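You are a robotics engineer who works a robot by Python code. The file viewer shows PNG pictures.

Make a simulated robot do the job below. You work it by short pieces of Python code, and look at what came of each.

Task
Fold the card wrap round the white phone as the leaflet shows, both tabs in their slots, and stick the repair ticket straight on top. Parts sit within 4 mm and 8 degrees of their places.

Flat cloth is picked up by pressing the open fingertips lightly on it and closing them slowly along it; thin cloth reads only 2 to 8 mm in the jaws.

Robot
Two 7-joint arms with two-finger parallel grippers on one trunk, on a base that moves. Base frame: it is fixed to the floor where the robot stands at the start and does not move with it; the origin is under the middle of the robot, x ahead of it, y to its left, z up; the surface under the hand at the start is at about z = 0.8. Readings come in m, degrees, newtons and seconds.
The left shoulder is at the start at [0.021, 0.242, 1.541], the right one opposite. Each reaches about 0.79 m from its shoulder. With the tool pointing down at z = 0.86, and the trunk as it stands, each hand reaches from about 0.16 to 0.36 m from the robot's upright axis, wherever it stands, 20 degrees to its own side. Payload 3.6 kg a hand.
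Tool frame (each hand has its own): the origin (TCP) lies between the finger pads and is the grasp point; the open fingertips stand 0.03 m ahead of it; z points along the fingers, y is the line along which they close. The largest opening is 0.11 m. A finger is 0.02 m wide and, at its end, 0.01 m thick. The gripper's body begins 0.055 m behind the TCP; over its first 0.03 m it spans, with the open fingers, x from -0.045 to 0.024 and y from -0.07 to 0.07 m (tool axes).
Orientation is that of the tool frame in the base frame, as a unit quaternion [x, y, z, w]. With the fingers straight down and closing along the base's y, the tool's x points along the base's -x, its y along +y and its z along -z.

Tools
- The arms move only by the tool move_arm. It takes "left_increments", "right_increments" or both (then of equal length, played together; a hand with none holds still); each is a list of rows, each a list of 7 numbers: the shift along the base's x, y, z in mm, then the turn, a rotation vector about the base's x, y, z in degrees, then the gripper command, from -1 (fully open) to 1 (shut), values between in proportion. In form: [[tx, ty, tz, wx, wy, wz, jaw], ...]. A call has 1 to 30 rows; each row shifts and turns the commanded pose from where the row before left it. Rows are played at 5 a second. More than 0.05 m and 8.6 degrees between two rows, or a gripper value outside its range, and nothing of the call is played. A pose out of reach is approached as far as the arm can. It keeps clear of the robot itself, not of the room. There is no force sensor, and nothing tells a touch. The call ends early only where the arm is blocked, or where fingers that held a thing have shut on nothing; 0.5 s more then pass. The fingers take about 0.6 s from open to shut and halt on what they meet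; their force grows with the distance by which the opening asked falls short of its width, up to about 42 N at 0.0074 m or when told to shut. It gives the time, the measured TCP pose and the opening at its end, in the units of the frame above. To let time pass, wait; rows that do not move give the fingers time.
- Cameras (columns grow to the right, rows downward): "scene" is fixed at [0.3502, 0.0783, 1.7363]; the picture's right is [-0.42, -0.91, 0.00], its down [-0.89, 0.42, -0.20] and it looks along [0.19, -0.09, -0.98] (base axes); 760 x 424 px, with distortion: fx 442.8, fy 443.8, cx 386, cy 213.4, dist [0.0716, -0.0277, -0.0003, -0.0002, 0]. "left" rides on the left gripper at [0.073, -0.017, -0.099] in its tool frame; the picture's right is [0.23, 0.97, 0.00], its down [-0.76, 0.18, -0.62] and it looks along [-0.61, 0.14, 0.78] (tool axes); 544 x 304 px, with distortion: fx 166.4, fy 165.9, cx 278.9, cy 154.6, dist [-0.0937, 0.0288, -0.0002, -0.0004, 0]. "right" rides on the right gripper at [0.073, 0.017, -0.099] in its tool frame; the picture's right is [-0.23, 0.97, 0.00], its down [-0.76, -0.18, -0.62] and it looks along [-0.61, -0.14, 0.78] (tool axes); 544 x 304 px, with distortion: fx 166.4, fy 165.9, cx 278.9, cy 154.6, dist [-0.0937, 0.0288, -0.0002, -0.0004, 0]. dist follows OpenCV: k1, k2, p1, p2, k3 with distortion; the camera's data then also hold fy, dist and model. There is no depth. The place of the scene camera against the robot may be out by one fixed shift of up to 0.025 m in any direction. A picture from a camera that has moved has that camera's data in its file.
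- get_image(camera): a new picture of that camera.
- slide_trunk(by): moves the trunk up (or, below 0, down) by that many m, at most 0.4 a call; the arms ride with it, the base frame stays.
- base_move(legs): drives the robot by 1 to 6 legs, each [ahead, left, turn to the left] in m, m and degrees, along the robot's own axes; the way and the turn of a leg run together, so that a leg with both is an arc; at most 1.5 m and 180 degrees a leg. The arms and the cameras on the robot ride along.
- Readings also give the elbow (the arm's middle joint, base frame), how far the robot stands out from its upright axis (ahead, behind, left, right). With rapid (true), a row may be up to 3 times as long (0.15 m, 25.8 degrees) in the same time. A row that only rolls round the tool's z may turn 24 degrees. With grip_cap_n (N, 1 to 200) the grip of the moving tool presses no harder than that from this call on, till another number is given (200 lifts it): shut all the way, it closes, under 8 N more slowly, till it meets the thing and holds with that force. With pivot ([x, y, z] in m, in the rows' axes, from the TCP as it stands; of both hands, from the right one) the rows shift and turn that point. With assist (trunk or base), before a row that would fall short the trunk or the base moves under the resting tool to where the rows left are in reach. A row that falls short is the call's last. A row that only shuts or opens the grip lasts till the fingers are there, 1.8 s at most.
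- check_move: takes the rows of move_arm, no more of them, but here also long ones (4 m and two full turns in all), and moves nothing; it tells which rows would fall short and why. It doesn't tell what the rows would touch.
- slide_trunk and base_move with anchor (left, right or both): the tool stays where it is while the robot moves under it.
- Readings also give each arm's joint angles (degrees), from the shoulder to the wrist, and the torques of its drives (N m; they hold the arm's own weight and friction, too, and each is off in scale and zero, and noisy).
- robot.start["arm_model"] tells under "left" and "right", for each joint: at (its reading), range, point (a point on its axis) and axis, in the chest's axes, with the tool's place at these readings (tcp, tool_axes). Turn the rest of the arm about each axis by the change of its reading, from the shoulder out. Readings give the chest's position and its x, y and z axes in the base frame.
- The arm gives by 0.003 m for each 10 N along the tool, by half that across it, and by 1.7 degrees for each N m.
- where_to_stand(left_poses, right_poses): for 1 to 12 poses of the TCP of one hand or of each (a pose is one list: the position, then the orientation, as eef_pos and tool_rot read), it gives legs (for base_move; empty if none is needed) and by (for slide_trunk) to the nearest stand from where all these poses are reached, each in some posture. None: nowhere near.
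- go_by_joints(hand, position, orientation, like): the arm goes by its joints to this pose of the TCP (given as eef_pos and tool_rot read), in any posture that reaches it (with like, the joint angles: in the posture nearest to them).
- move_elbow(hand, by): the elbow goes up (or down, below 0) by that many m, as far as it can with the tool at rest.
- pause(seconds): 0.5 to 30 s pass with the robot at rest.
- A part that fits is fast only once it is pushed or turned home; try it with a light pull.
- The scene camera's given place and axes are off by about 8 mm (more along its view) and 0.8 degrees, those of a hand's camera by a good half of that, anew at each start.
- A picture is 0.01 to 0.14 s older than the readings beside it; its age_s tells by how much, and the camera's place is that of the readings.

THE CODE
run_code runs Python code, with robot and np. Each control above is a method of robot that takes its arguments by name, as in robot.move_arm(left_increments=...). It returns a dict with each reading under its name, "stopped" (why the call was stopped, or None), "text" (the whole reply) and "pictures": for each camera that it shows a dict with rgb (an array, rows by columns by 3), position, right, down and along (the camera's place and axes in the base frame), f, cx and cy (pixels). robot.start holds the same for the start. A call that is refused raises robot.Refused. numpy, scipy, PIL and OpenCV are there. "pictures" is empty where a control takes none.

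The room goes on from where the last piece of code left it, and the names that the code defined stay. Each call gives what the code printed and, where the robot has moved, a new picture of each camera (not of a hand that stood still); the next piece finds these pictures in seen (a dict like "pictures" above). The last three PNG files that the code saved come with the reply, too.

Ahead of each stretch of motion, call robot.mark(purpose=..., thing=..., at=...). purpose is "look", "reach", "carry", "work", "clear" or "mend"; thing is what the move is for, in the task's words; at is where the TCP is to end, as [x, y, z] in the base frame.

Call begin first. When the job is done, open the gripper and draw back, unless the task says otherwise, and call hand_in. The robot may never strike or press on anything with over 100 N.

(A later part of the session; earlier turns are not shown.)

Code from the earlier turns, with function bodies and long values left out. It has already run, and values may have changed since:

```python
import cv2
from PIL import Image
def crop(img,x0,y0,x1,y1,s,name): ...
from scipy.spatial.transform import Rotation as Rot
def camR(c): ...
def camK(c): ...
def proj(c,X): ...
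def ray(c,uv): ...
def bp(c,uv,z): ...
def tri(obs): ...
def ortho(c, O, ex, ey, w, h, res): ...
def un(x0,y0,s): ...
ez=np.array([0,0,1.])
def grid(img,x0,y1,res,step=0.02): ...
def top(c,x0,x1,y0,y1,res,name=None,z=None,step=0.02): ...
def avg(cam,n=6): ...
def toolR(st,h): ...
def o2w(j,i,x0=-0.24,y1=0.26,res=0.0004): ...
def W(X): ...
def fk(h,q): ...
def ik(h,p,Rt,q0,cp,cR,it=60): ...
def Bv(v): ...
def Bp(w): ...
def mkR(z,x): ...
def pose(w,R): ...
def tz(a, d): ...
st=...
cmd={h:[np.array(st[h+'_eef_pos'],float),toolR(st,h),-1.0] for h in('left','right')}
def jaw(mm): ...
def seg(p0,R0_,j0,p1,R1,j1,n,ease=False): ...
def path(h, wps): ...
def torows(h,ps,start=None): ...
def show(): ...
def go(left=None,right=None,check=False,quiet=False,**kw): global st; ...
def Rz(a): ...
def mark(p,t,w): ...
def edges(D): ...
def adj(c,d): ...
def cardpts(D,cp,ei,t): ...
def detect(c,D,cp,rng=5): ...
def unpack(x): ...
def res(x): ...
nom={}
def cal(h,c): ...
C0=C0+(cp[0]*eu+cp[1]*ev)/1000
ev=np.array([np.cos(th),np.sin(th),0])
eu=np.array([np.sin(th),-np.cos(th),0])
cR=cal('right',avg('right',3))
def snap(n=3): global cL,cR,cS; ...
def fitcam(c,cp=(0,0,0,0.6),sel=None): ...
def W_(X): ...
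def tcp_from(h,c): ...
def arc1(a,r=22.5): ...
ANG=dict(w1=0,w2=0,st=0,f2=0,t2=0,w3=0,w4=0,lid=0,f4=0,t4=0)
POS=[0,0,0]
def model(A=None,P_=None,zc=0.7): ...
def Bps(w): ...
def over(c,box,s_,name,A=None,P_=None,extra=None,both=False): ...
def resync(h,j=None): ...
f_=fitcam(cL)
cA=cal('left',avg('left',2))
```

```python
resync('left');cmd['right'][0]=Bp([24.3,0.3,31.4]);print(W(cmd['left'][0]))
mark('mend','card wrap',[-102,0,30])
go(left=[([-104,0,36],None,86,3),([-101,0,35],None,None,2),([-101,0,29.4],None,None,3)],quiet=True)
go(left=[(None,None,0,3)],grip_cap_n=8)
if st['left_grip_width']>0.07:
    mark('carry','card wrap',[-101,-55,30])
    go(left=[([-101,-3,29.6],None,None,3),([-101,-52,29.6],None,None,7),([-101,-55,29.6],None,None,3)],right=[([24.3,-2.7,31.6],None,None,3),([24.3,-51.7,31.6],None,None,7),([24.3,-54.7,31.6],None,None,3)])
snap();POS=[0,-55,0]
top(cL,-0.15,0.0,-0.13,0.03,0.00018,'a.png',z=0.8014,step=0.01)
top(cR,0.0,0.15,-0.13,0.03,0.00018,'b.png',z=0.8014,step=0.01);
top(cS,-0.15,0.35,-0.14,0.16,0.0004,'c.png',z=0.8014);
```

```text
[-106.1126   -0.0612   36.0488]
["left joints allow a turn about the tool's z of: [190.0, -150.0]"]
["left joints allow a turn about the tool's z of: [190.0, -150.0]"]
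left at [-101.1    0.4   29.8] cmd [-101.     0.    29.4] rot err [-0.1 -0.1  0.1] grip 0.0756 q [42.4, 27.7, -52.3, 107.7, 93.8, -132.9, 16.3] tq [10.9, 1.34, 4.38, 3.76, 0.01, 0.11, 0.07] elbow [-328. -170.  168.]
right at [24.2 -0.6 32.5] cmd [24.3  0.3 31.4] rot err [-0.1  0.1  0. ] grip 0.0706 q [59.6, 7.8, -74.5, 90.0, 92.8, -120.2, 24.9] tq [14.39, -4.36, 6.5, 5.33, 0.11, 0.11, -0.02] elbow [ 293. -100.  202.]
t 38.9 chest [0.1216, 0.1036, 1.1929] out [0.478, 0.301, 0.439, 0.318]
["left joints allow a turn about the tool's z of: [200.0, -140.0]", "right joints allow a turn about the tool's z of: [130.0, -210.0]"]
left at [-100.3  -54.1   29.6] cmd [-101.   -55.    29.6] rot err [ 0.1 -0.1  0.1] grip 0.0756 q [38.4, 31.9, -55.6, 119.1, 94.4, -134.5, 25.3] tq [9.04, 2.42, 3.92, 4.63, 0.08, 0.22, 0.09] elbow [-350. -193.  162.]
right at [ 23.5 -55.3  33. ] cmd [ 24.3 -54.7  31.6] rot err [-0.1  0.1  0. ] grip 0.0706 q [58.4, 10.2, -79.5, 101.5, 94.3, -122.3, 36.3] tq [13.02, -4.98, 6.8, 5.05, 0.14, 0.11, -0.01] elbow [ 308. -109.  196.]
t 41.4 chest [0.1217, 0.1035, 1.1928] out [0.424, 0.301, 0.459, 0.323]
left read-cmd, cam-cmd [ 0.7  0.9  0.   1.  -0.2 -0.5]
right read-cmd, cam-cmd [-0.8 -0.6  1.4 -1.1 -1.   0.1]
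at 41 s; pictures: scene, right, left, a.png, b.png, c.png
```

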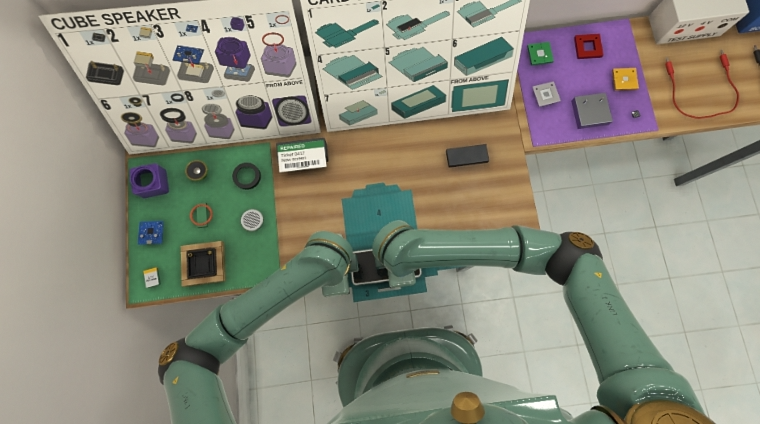

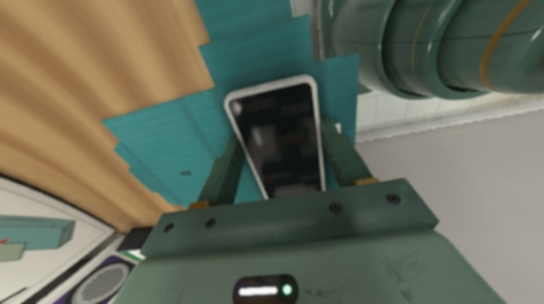

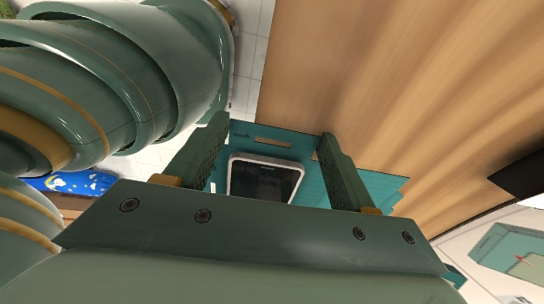

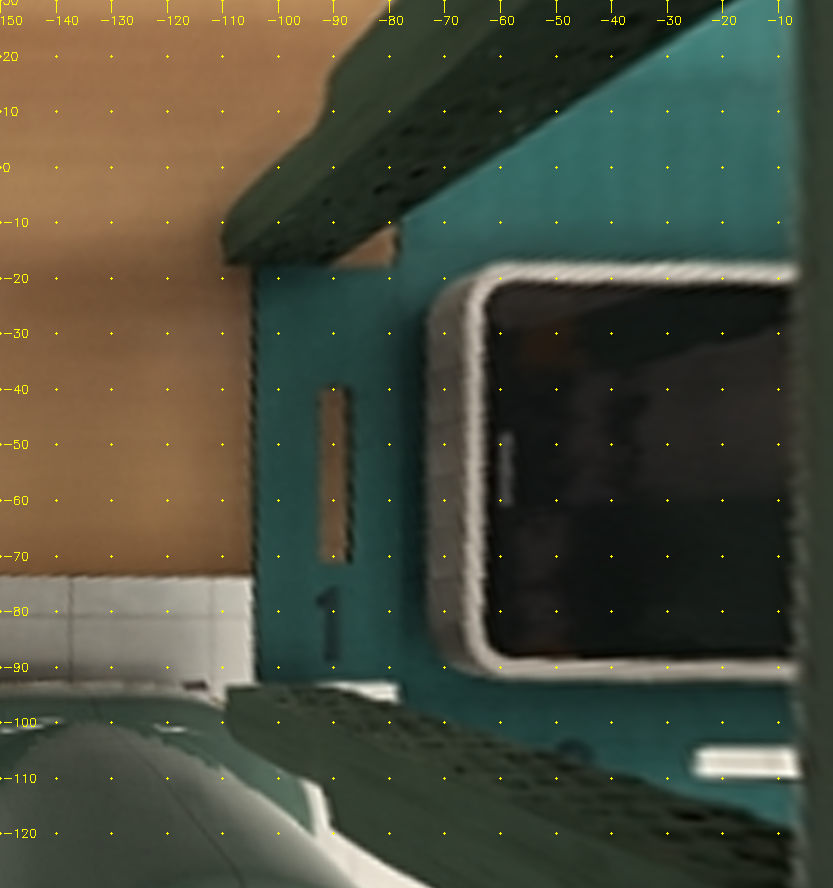

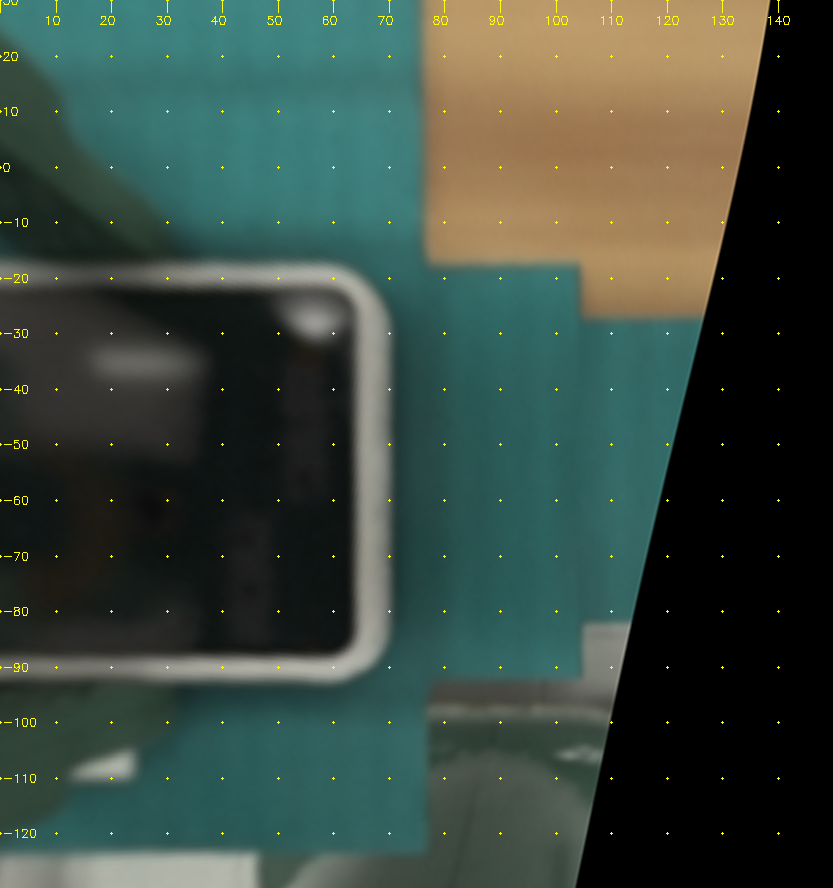

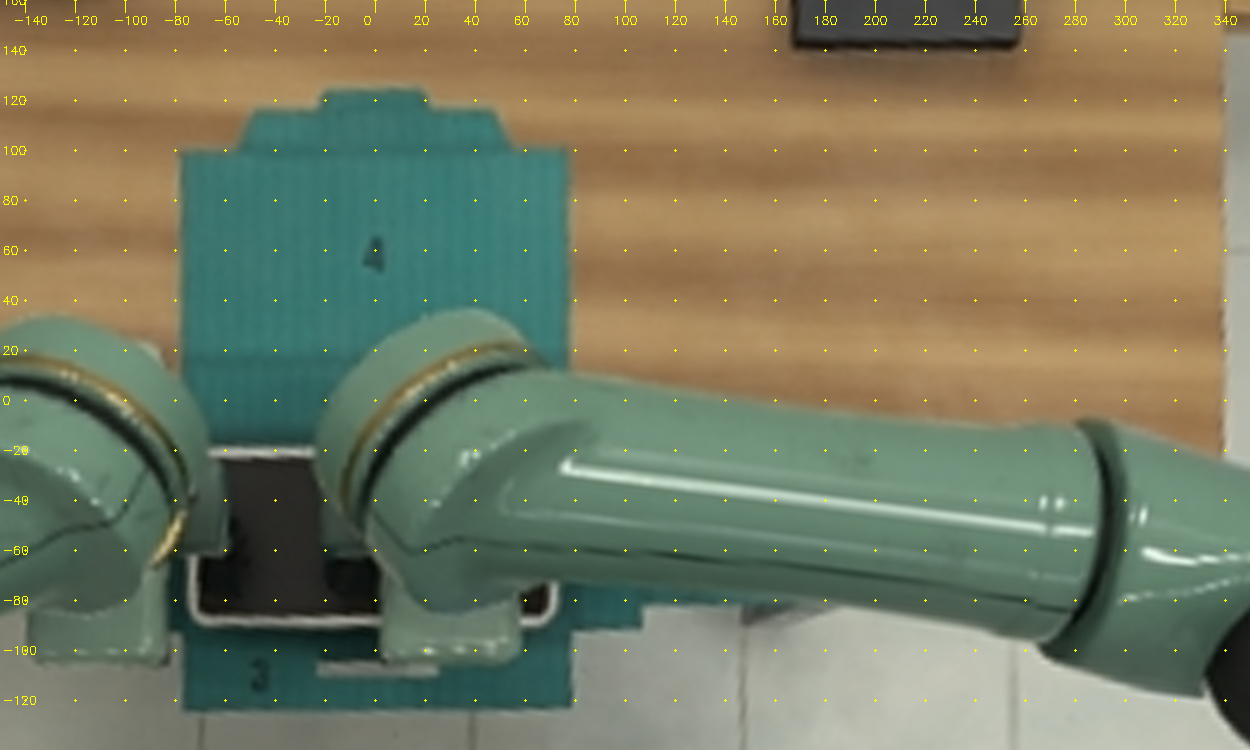

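```python
def RLt(a): a=np.radians(a);return mkR([np.sin(a),0,-np.cos(a)],[-np.cos(a),0,-np.sin(a)])
def Wv(v): return np.array([v@eu,v@ev,v[2]])
def at(K,R,pt): return np.array(K,float)-Wv(R@np.array(pt,float))
R40=RLt(40);Kp=[-10,0,30]
def k1(phi,r=20.5,v=-92): return at([-78-r*np.cos(np.radians(phi)),v,0.7+r*np.sin(np.radians(phi))],R40,Kp)
mark('reach','card wrap flap 1',k1(-25))
go(left=[(None,None,82,5)],right=[([24.3,-54.7,28.5],None,None,5)],grip_cap_n=30,quiet=True)
mv=dict(left=[([-108,-57,42],RLt(5),None,14),(at([-112,-92,19],R40,Kp),R40,0,14)])
go(**mv,check=True);go(**mv)
snap(2);over(cL,(150,60,400,220),5,'a.png',extra={'e':np.array([[-200,-73.7,0],[0,-73.7,0]])})
```

```text
["left joints allow a turn about the tool's z of: [200.0, -140.0]", "right joints allow a turn about the tool's z of: [130.0, -200.0]"]
7 every row is in reach
["left joints allow a turn about the tool's z of: [140.0, -200.0]"]
left at [-140.1  -90.9   35.8] cmd [-138.9  -92.    35.6] rot err [-0.1 -0.2 -0. ] grip 0.0034 q [3.2, 43.0, -17.3, 123.7, 99.3, -91.2, -29.2] tq [5.74, 6.55, 4.04, 5.34, 0.43, 0.59, 0.09] elbow [-409. -341.  154.]
right at [ 23.7 -55.2  32.7] cmd [ 24.3 -54.7  28.5] rot err [0. 0. 0.] grip 0.0706 q [58.5, 10.3, -79.5, 101.5, 94.2, -122.3, 36.2] tq [11.29, -2.98, 4.66, 3.95, 0.1, -0.11, -0.03] elbow [ 309. -107.  195.]
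t 44.5 chest [0.1216, 0.1038, 1.1923] out [0.424, 0.301, 0.526, 0.324]
left read-cmd, cam-cmd [-1.1  1.1  0.2 -0.5 -1.3 -0. ]
right read-cmd, cam-cmd [-0.6 -0.5  4.2 -0.8 -0.9  2.7]
at 45 s; pictures: scene, left, a.png
```

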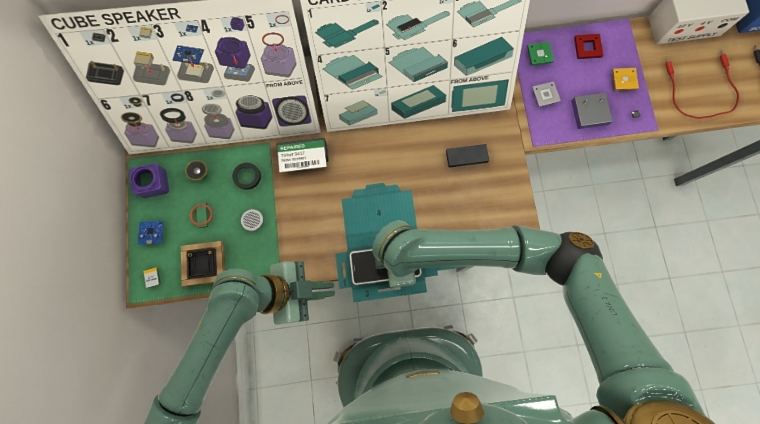

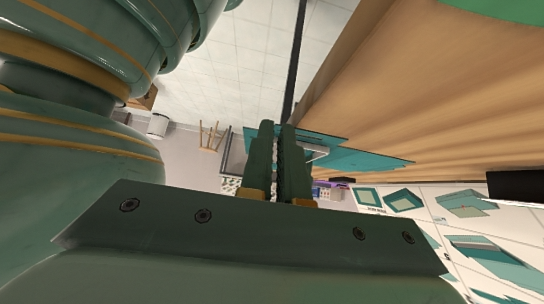

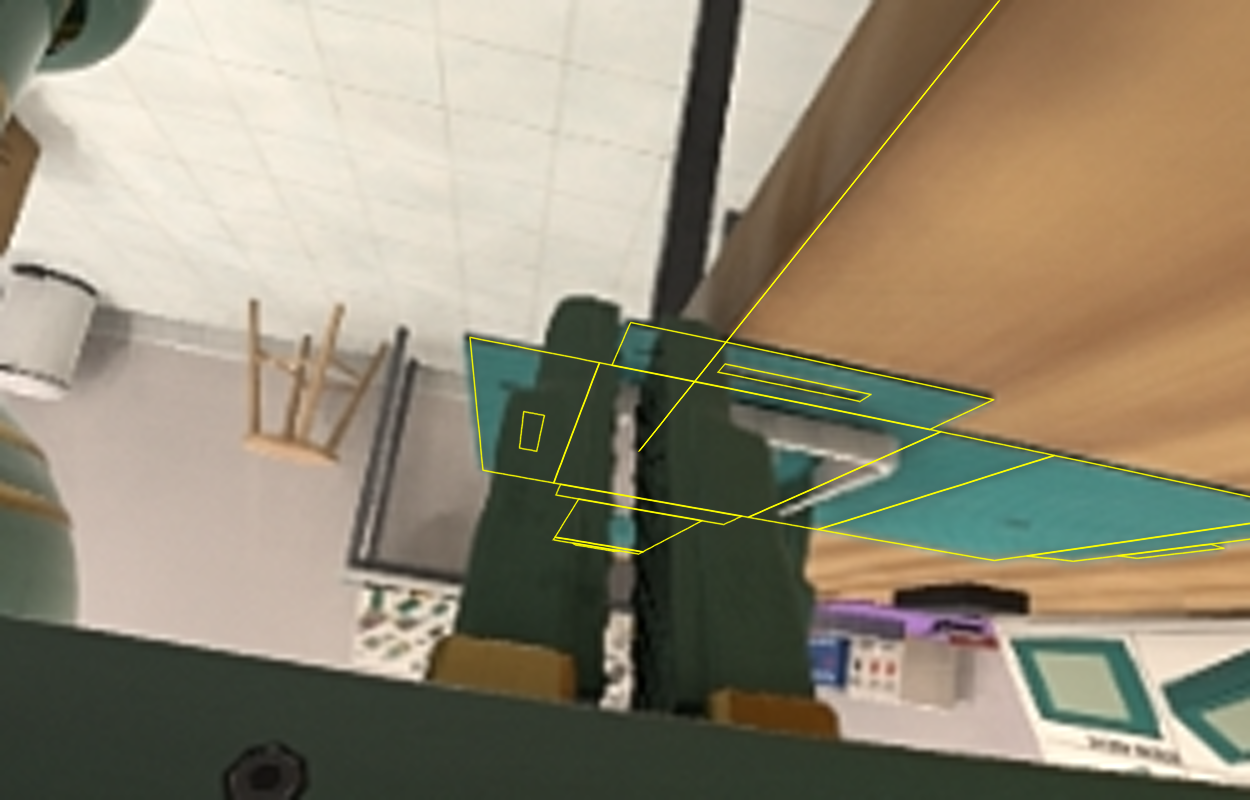

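```python
mark('work','card wrap flap 1',k1(103))
mv=dict(left=[(at([-110,-92,-3],R40,Kp),None,None,11),(at([-104,-92,-9],R40,Kp),None,None,9),(k1(-27,21.5),None,None,8)]+[(k1(a),None,None,8) for a in(-14,-2,10,22,34,46)])
go(**mv,check=True);go(**mv)
snap(2);over(cL,(200,70,400,200),7,'a.png',A=dict(w1=48))
```

```text
11 every row is in reach
["left joints allow a turn about the tool's z of: [140.0, -200.0]"]
left at [-119.9  -93.1   32.6] cmd [-119.2  -92.    32. ] rot err [-0.2 -0.  -0.2] grip 0.0 q [4.7, 40.2, -20.3, 123.7, 96.1, -91.7, -27.0] tq [5.82, 5.81, 3.92, 5.58, 0.62, 0.81, 0.03] elbow [-399. -334.  145.]
right at [ 23.9 -55.1  32.7] cmd [ 24.3 -54.7  28.5] rot err [-0.1  0.1  0.3] grip 0.0706 q [58.3, 10.3, -79.5, 101.4, 94.0, -122.2, 36.0] tq [11.15, -2.68, 5.12, 4.09, 0.0, 0.01, 0.03] elbow [ 307. -106.  197.]
t 47.2 chest [0.1214, 0.1038, 1.193] out [0.424, 0.301, 0.512, 0.324]
left read-cmd, cam-cmd [-0.8 -1.1  0.6  0.  -3.5 -0.4]
right read-cmd, cam-cmd [-0.4 -0.4  4.2 -0.8 -1.2  2.8]
at 47 s; pictures: scene, left, a.png
```

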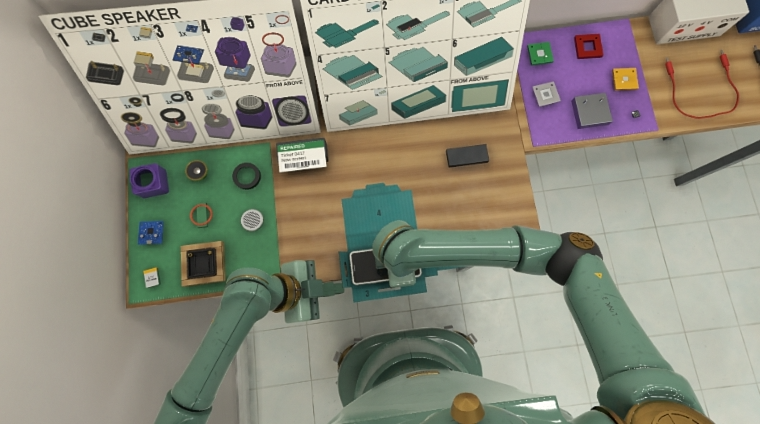

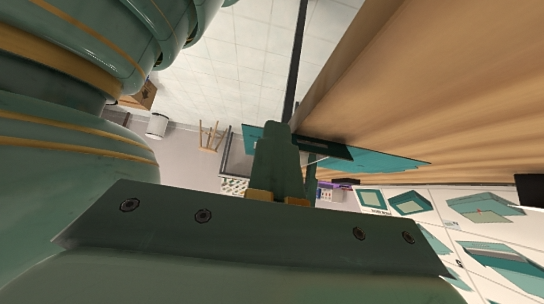

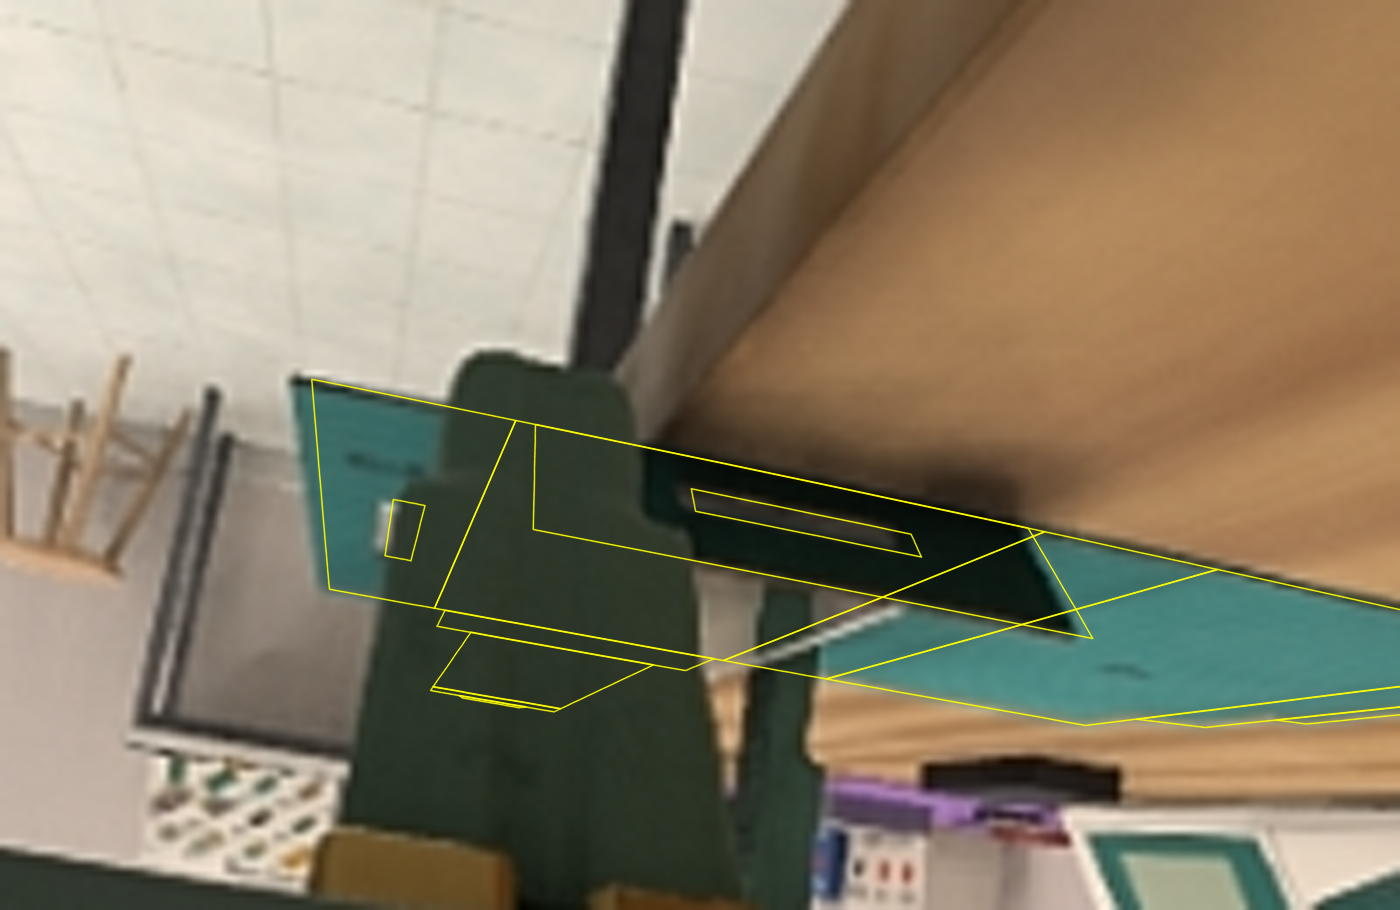

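```python
go(left=[(k1(a),None,None,8) for a in(58,70,82,93,103)])
snap(2);over(cL,(200,70,400,200),7,'a.png',A=dict(w1=105));cS_a=cS
mark('clear','card wrap flap 1',k1(55,26))
go(left=[(k1(80,21),None,None,8),(k1(50,28),None,None,8)])
snap(2);over(cL,(200,70,400,200),7,'b.png',A=dict(w1=85));over(cS,(320,225,440,305),11,'c.png',A=dict(w1=85))
```

```text
["left joints allow a turn about the tool's z of: [150.0, -190.0]"]
left at [-99.7 -92.5  37.6] cmd [-100.3  -92.    37.2] rot err [-0.1 -0.1 -0.2] grip 0.0 q [7.1, 38.5, -23.2, 124.7, 94.0, -92.5, -23.2] tq [6.11, 3.77, 2.84, 5.23, 0.43, 0.84, 0.15] elbow [-390. -323.  138.]
right at [ 23.9 -55.1  32.7] cmd [ 24.3 -54.7  28.5] rot err [-0.   0.2  0.3] grip 0.0706 q [58.3, 10.3, -79.5, 101.4, 94.0, -122.1, 36.0] tq [10.86, -2.97, 5.28, 4.26, -0.07, 0.13, -0.05] elbow [ 307. -106.  197.]
t 49.1 chest [0.1213, 0.1039, 1.193] out [0.424, 0.301, 0.503, 0.324]
left read-cmd, cam-cmd [ 0.6 -0.5  0.4 -0.4 -1.   0.2]
right read-cmd, cam-cmd [-0.4 -0.4  4.2 -0.9 -1.   2.9]
["left joints allow a turn about the tool's z of: [150.0, -200.0]"]
left at [-122.   -92.    40.1] cmd [-122.9  -92.    38.7] rot err [-0.  -0.2 -0.2] grip 0.0 q [4.9, 41.0, -19.6, 124.5, 97.3, -92.2, -26.2] tq [5.69, 5.55, 3.8, 4.84, 0.45, 0.66, 0.02] elbow [-403. -332.  149.]
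right at [ 24.  -55.1  32.7] cmd [ 24.3 -54.7  28.5] rot err [-0.   0.2  0.3] grip 0.0706 q [58.3, 10.3, -79.5, 101.4, 94.0, -122.1, 35.9] tq [11.47, -3.32, 4.93, 3.73, 0.03, -0.03, 0.03] elbow [ 307. -106.  197.]
t 50.5 chest [0.1213, 0.1038, 1.1932] out [0.424, 0.301, 0.516, 0.324]
left read-cmd, cam-cmd [ 0.9 -0.   1.4  0.3 -1.5  0.3]
right read-cmd, cam-cmd [-0.3 -0.4  4.2 -0.9 -1.   2.8]
at 50 s; pictures: scene, left, a.png, b.png, c.png
```

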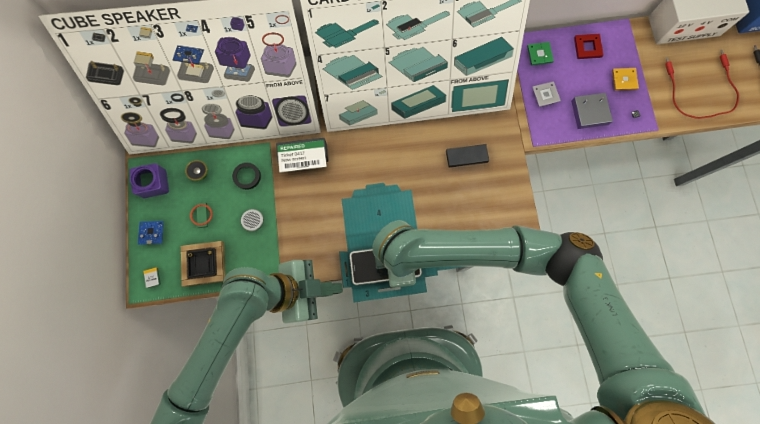

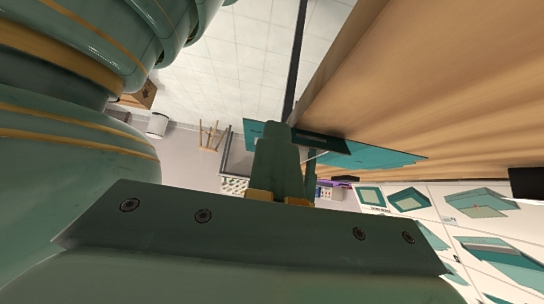

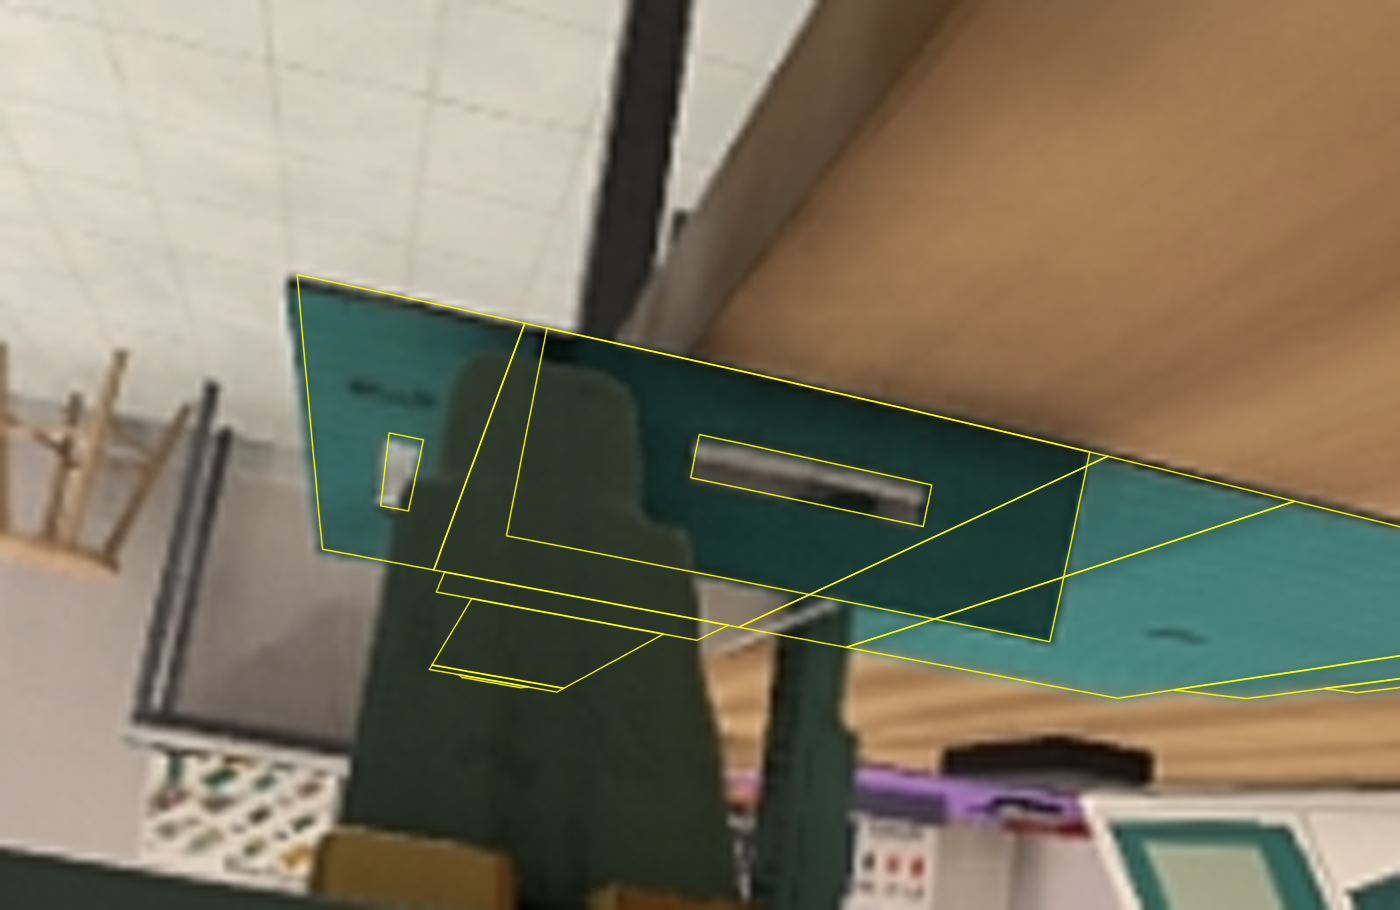

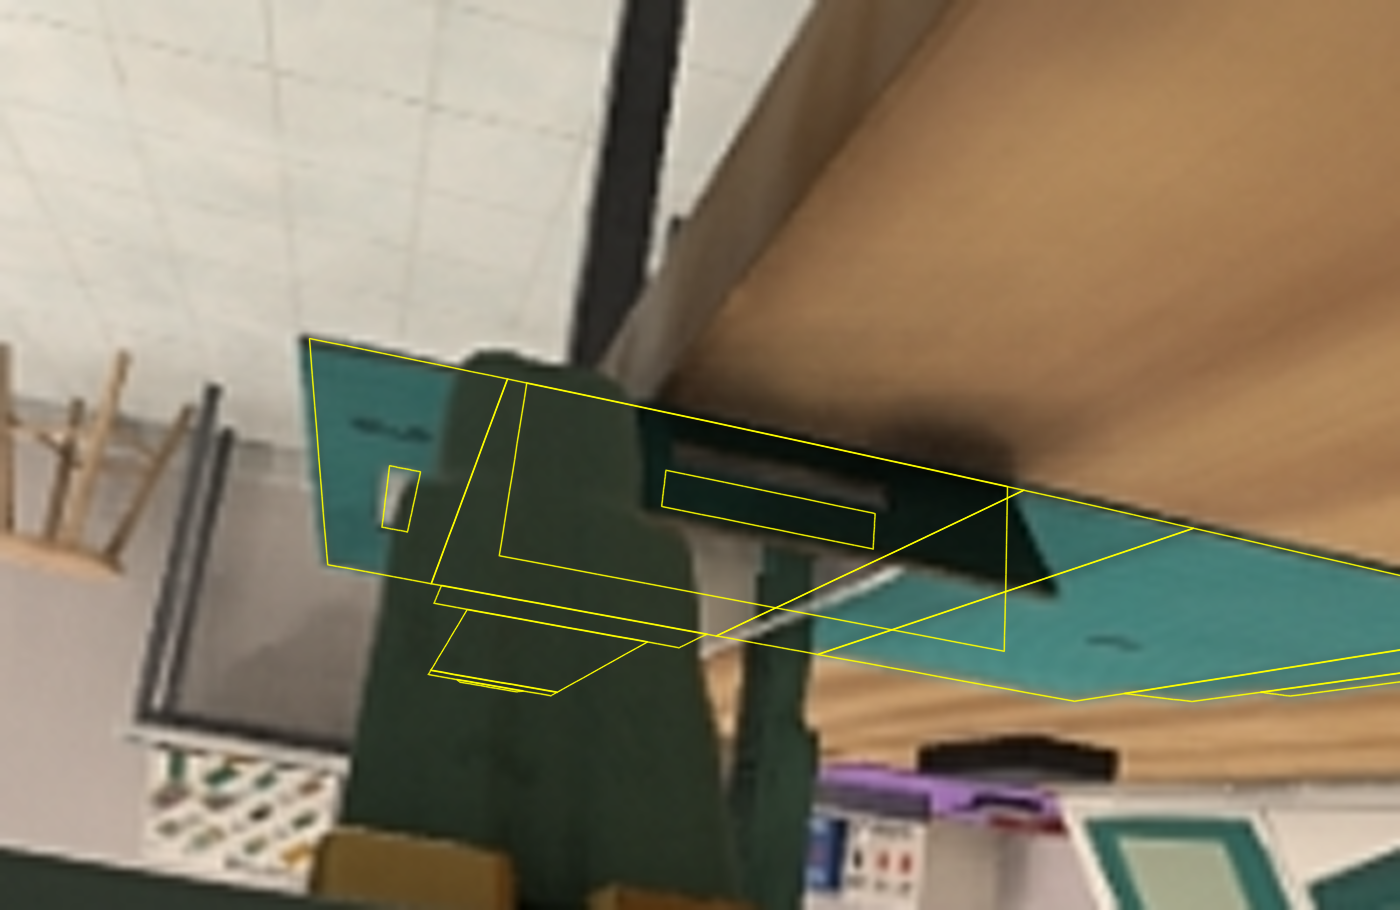

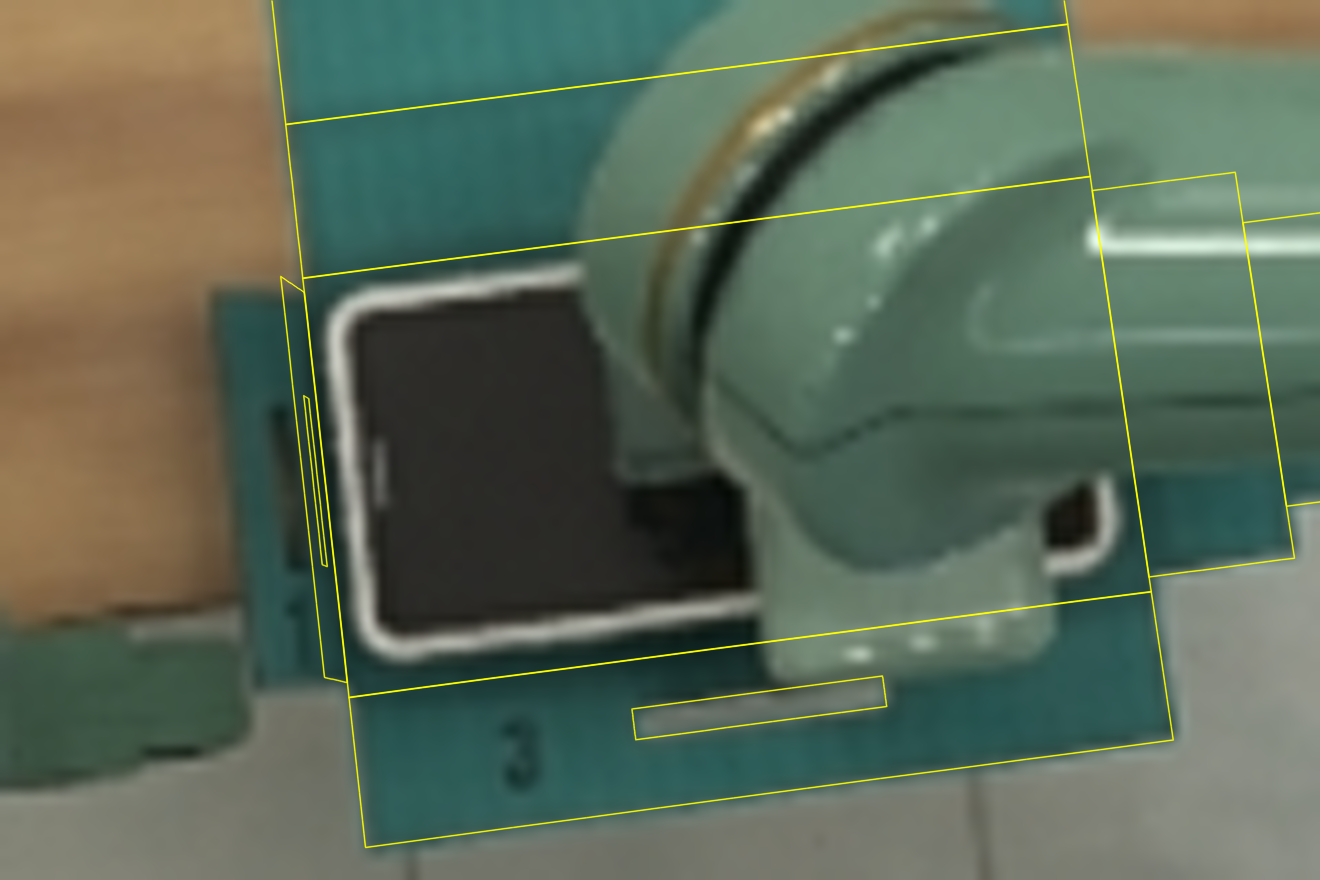

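```python
go(left=[(k1(30,36),None,None,8)],quiet=True)
snap(2)
def cand(nm,angs,A=None): return {nm+str(a):model({**(A or {}),nm:a})[nm] for a in angs}
over(cL,(200,70,400,200),7,'b.png',A=dict(w1=50),extra=cand('w1',[30,40]));over(cS,(320,225,440,305),11,'c.png',A=dict(w1=50))
```

```text
["left joints allow a turn about the tool's z of: [140.0, -200.0]"]
left read-cmd, cam-cmd [ 0.2 -0.9  1.6 -0.4 -1.7  0.8]
right read-cmd, cam-cmd [-0.3 -0.4  4.2 -0.9 -1.   2.8]
at 51 s; pictures: scene, left, b.png, c.png
```

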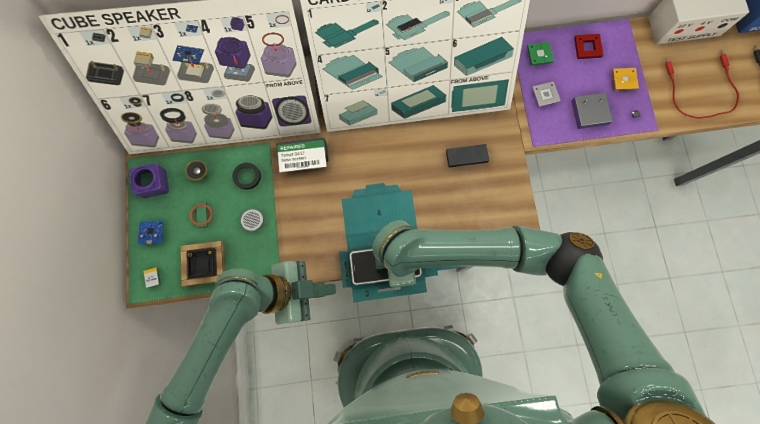

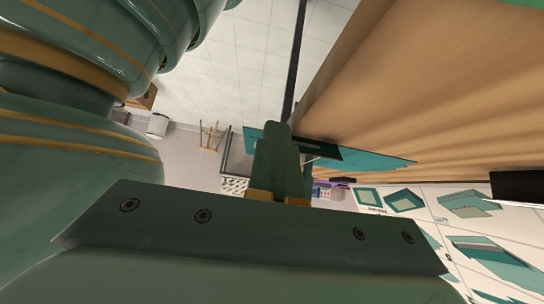

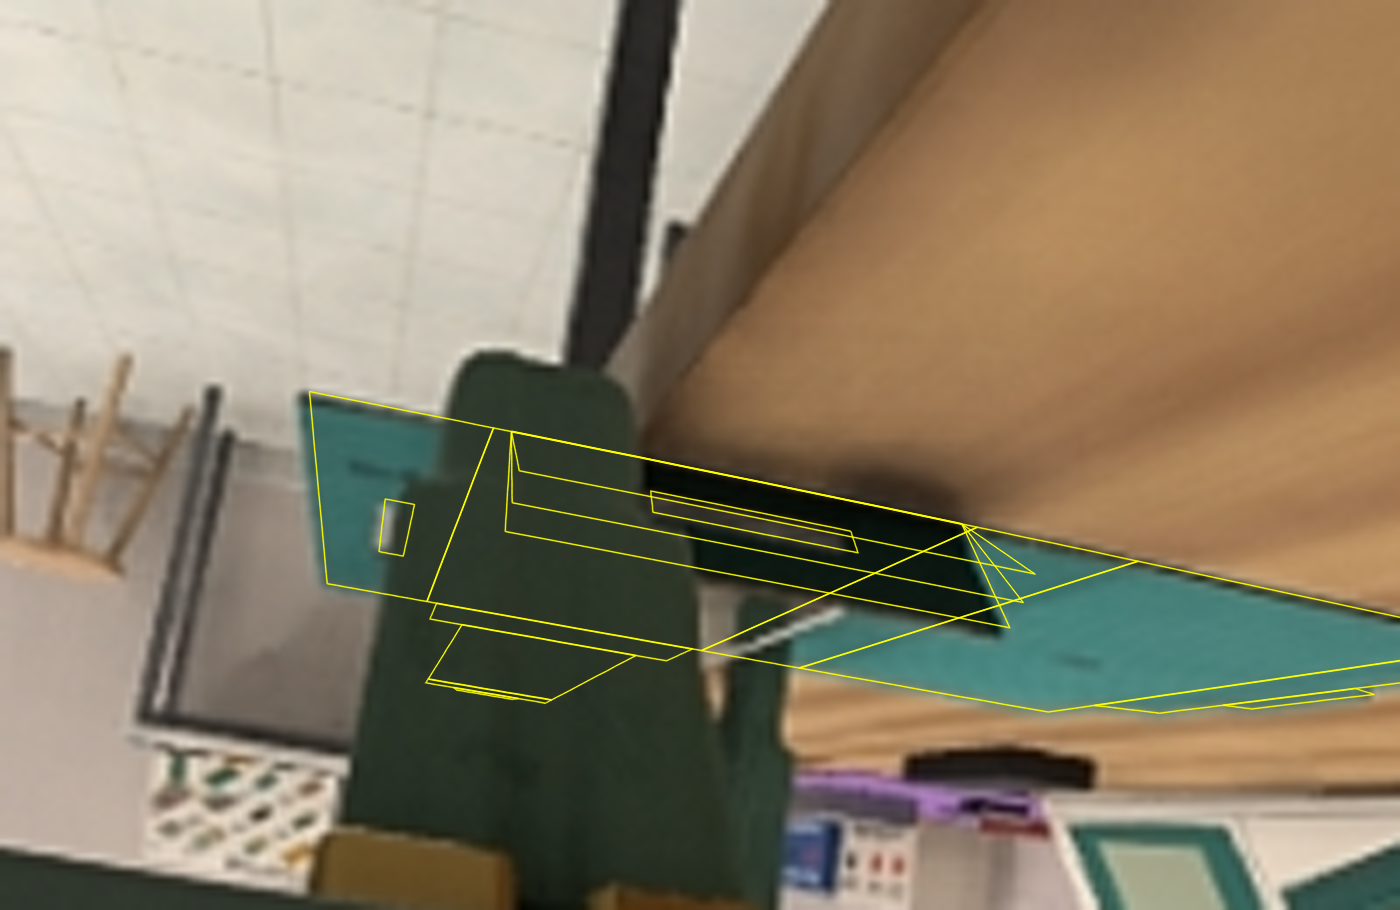

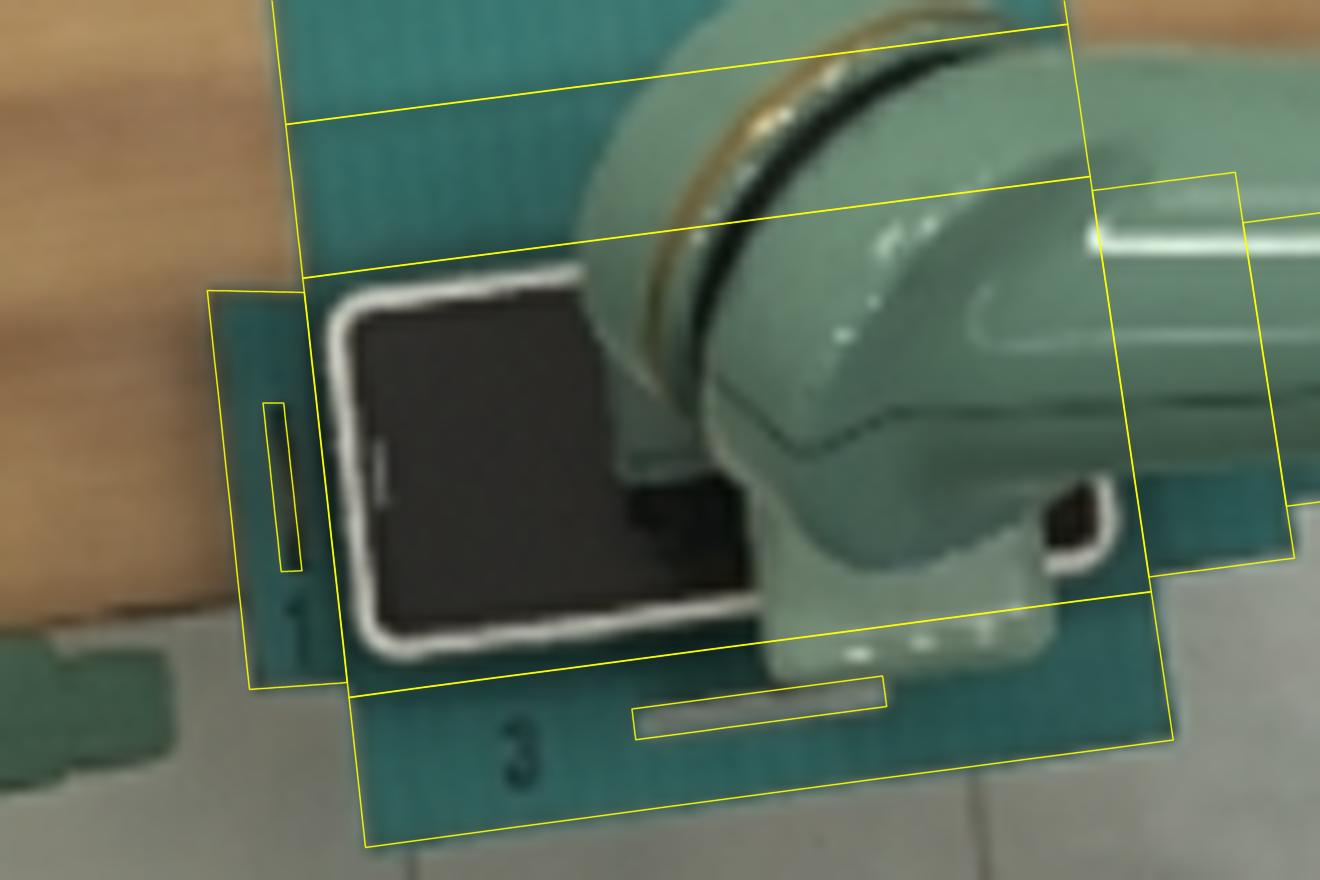

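```python
mark('work','card wrap flap 1',k1(115))
go(left=[(k1(50,22),None,None,9)]+[(k1(a),None,None,9) for a in(70,90,105,115)],quiet=True)
st=robot.pause(seconds=5)
snap(1);over(cL,(200,70,400,200),7,'a.png',A=dict(w1=117))
mark('clear','card wrap flap 1',k1(55,40))
go(left=[(k1(85,21),None,None,8),(k1(55,24),None,None,8),(k1(45,38),None,None,10)],quiet=True)
snap(2)
over(cL,(200,70,400,200),7,'b.png',A=dict(w1=60),extra=cand('w1',[50,70]));over(cS,(320,225,440,305),11,'c.png',A=dict(w1=60))
```

```text
["left joints allow a turn about the tool's z of: [150.0, -190.0]"]
left read-cmd, cam-cmd [-1.3 -0.4  1.3 -1.5 -1.5  0.2]
right read-cmd, cam-cmd [ 0.7 -0.2  4.3  0.5 -0.4  4.1]
["left joints allow a turn about the tool's z of: [150.0, -200.0]"]
left read-cmd, cam-cmd [-1.1 -0.3  0.3 -0.4 -1.2  0.1]
right read-cmd, cam-cmd [-0.1 -0.2  4.3 -0.8 -0.4  3. ]
at 60 s; pictures: scene, left, a.png, b.png, c.png
```

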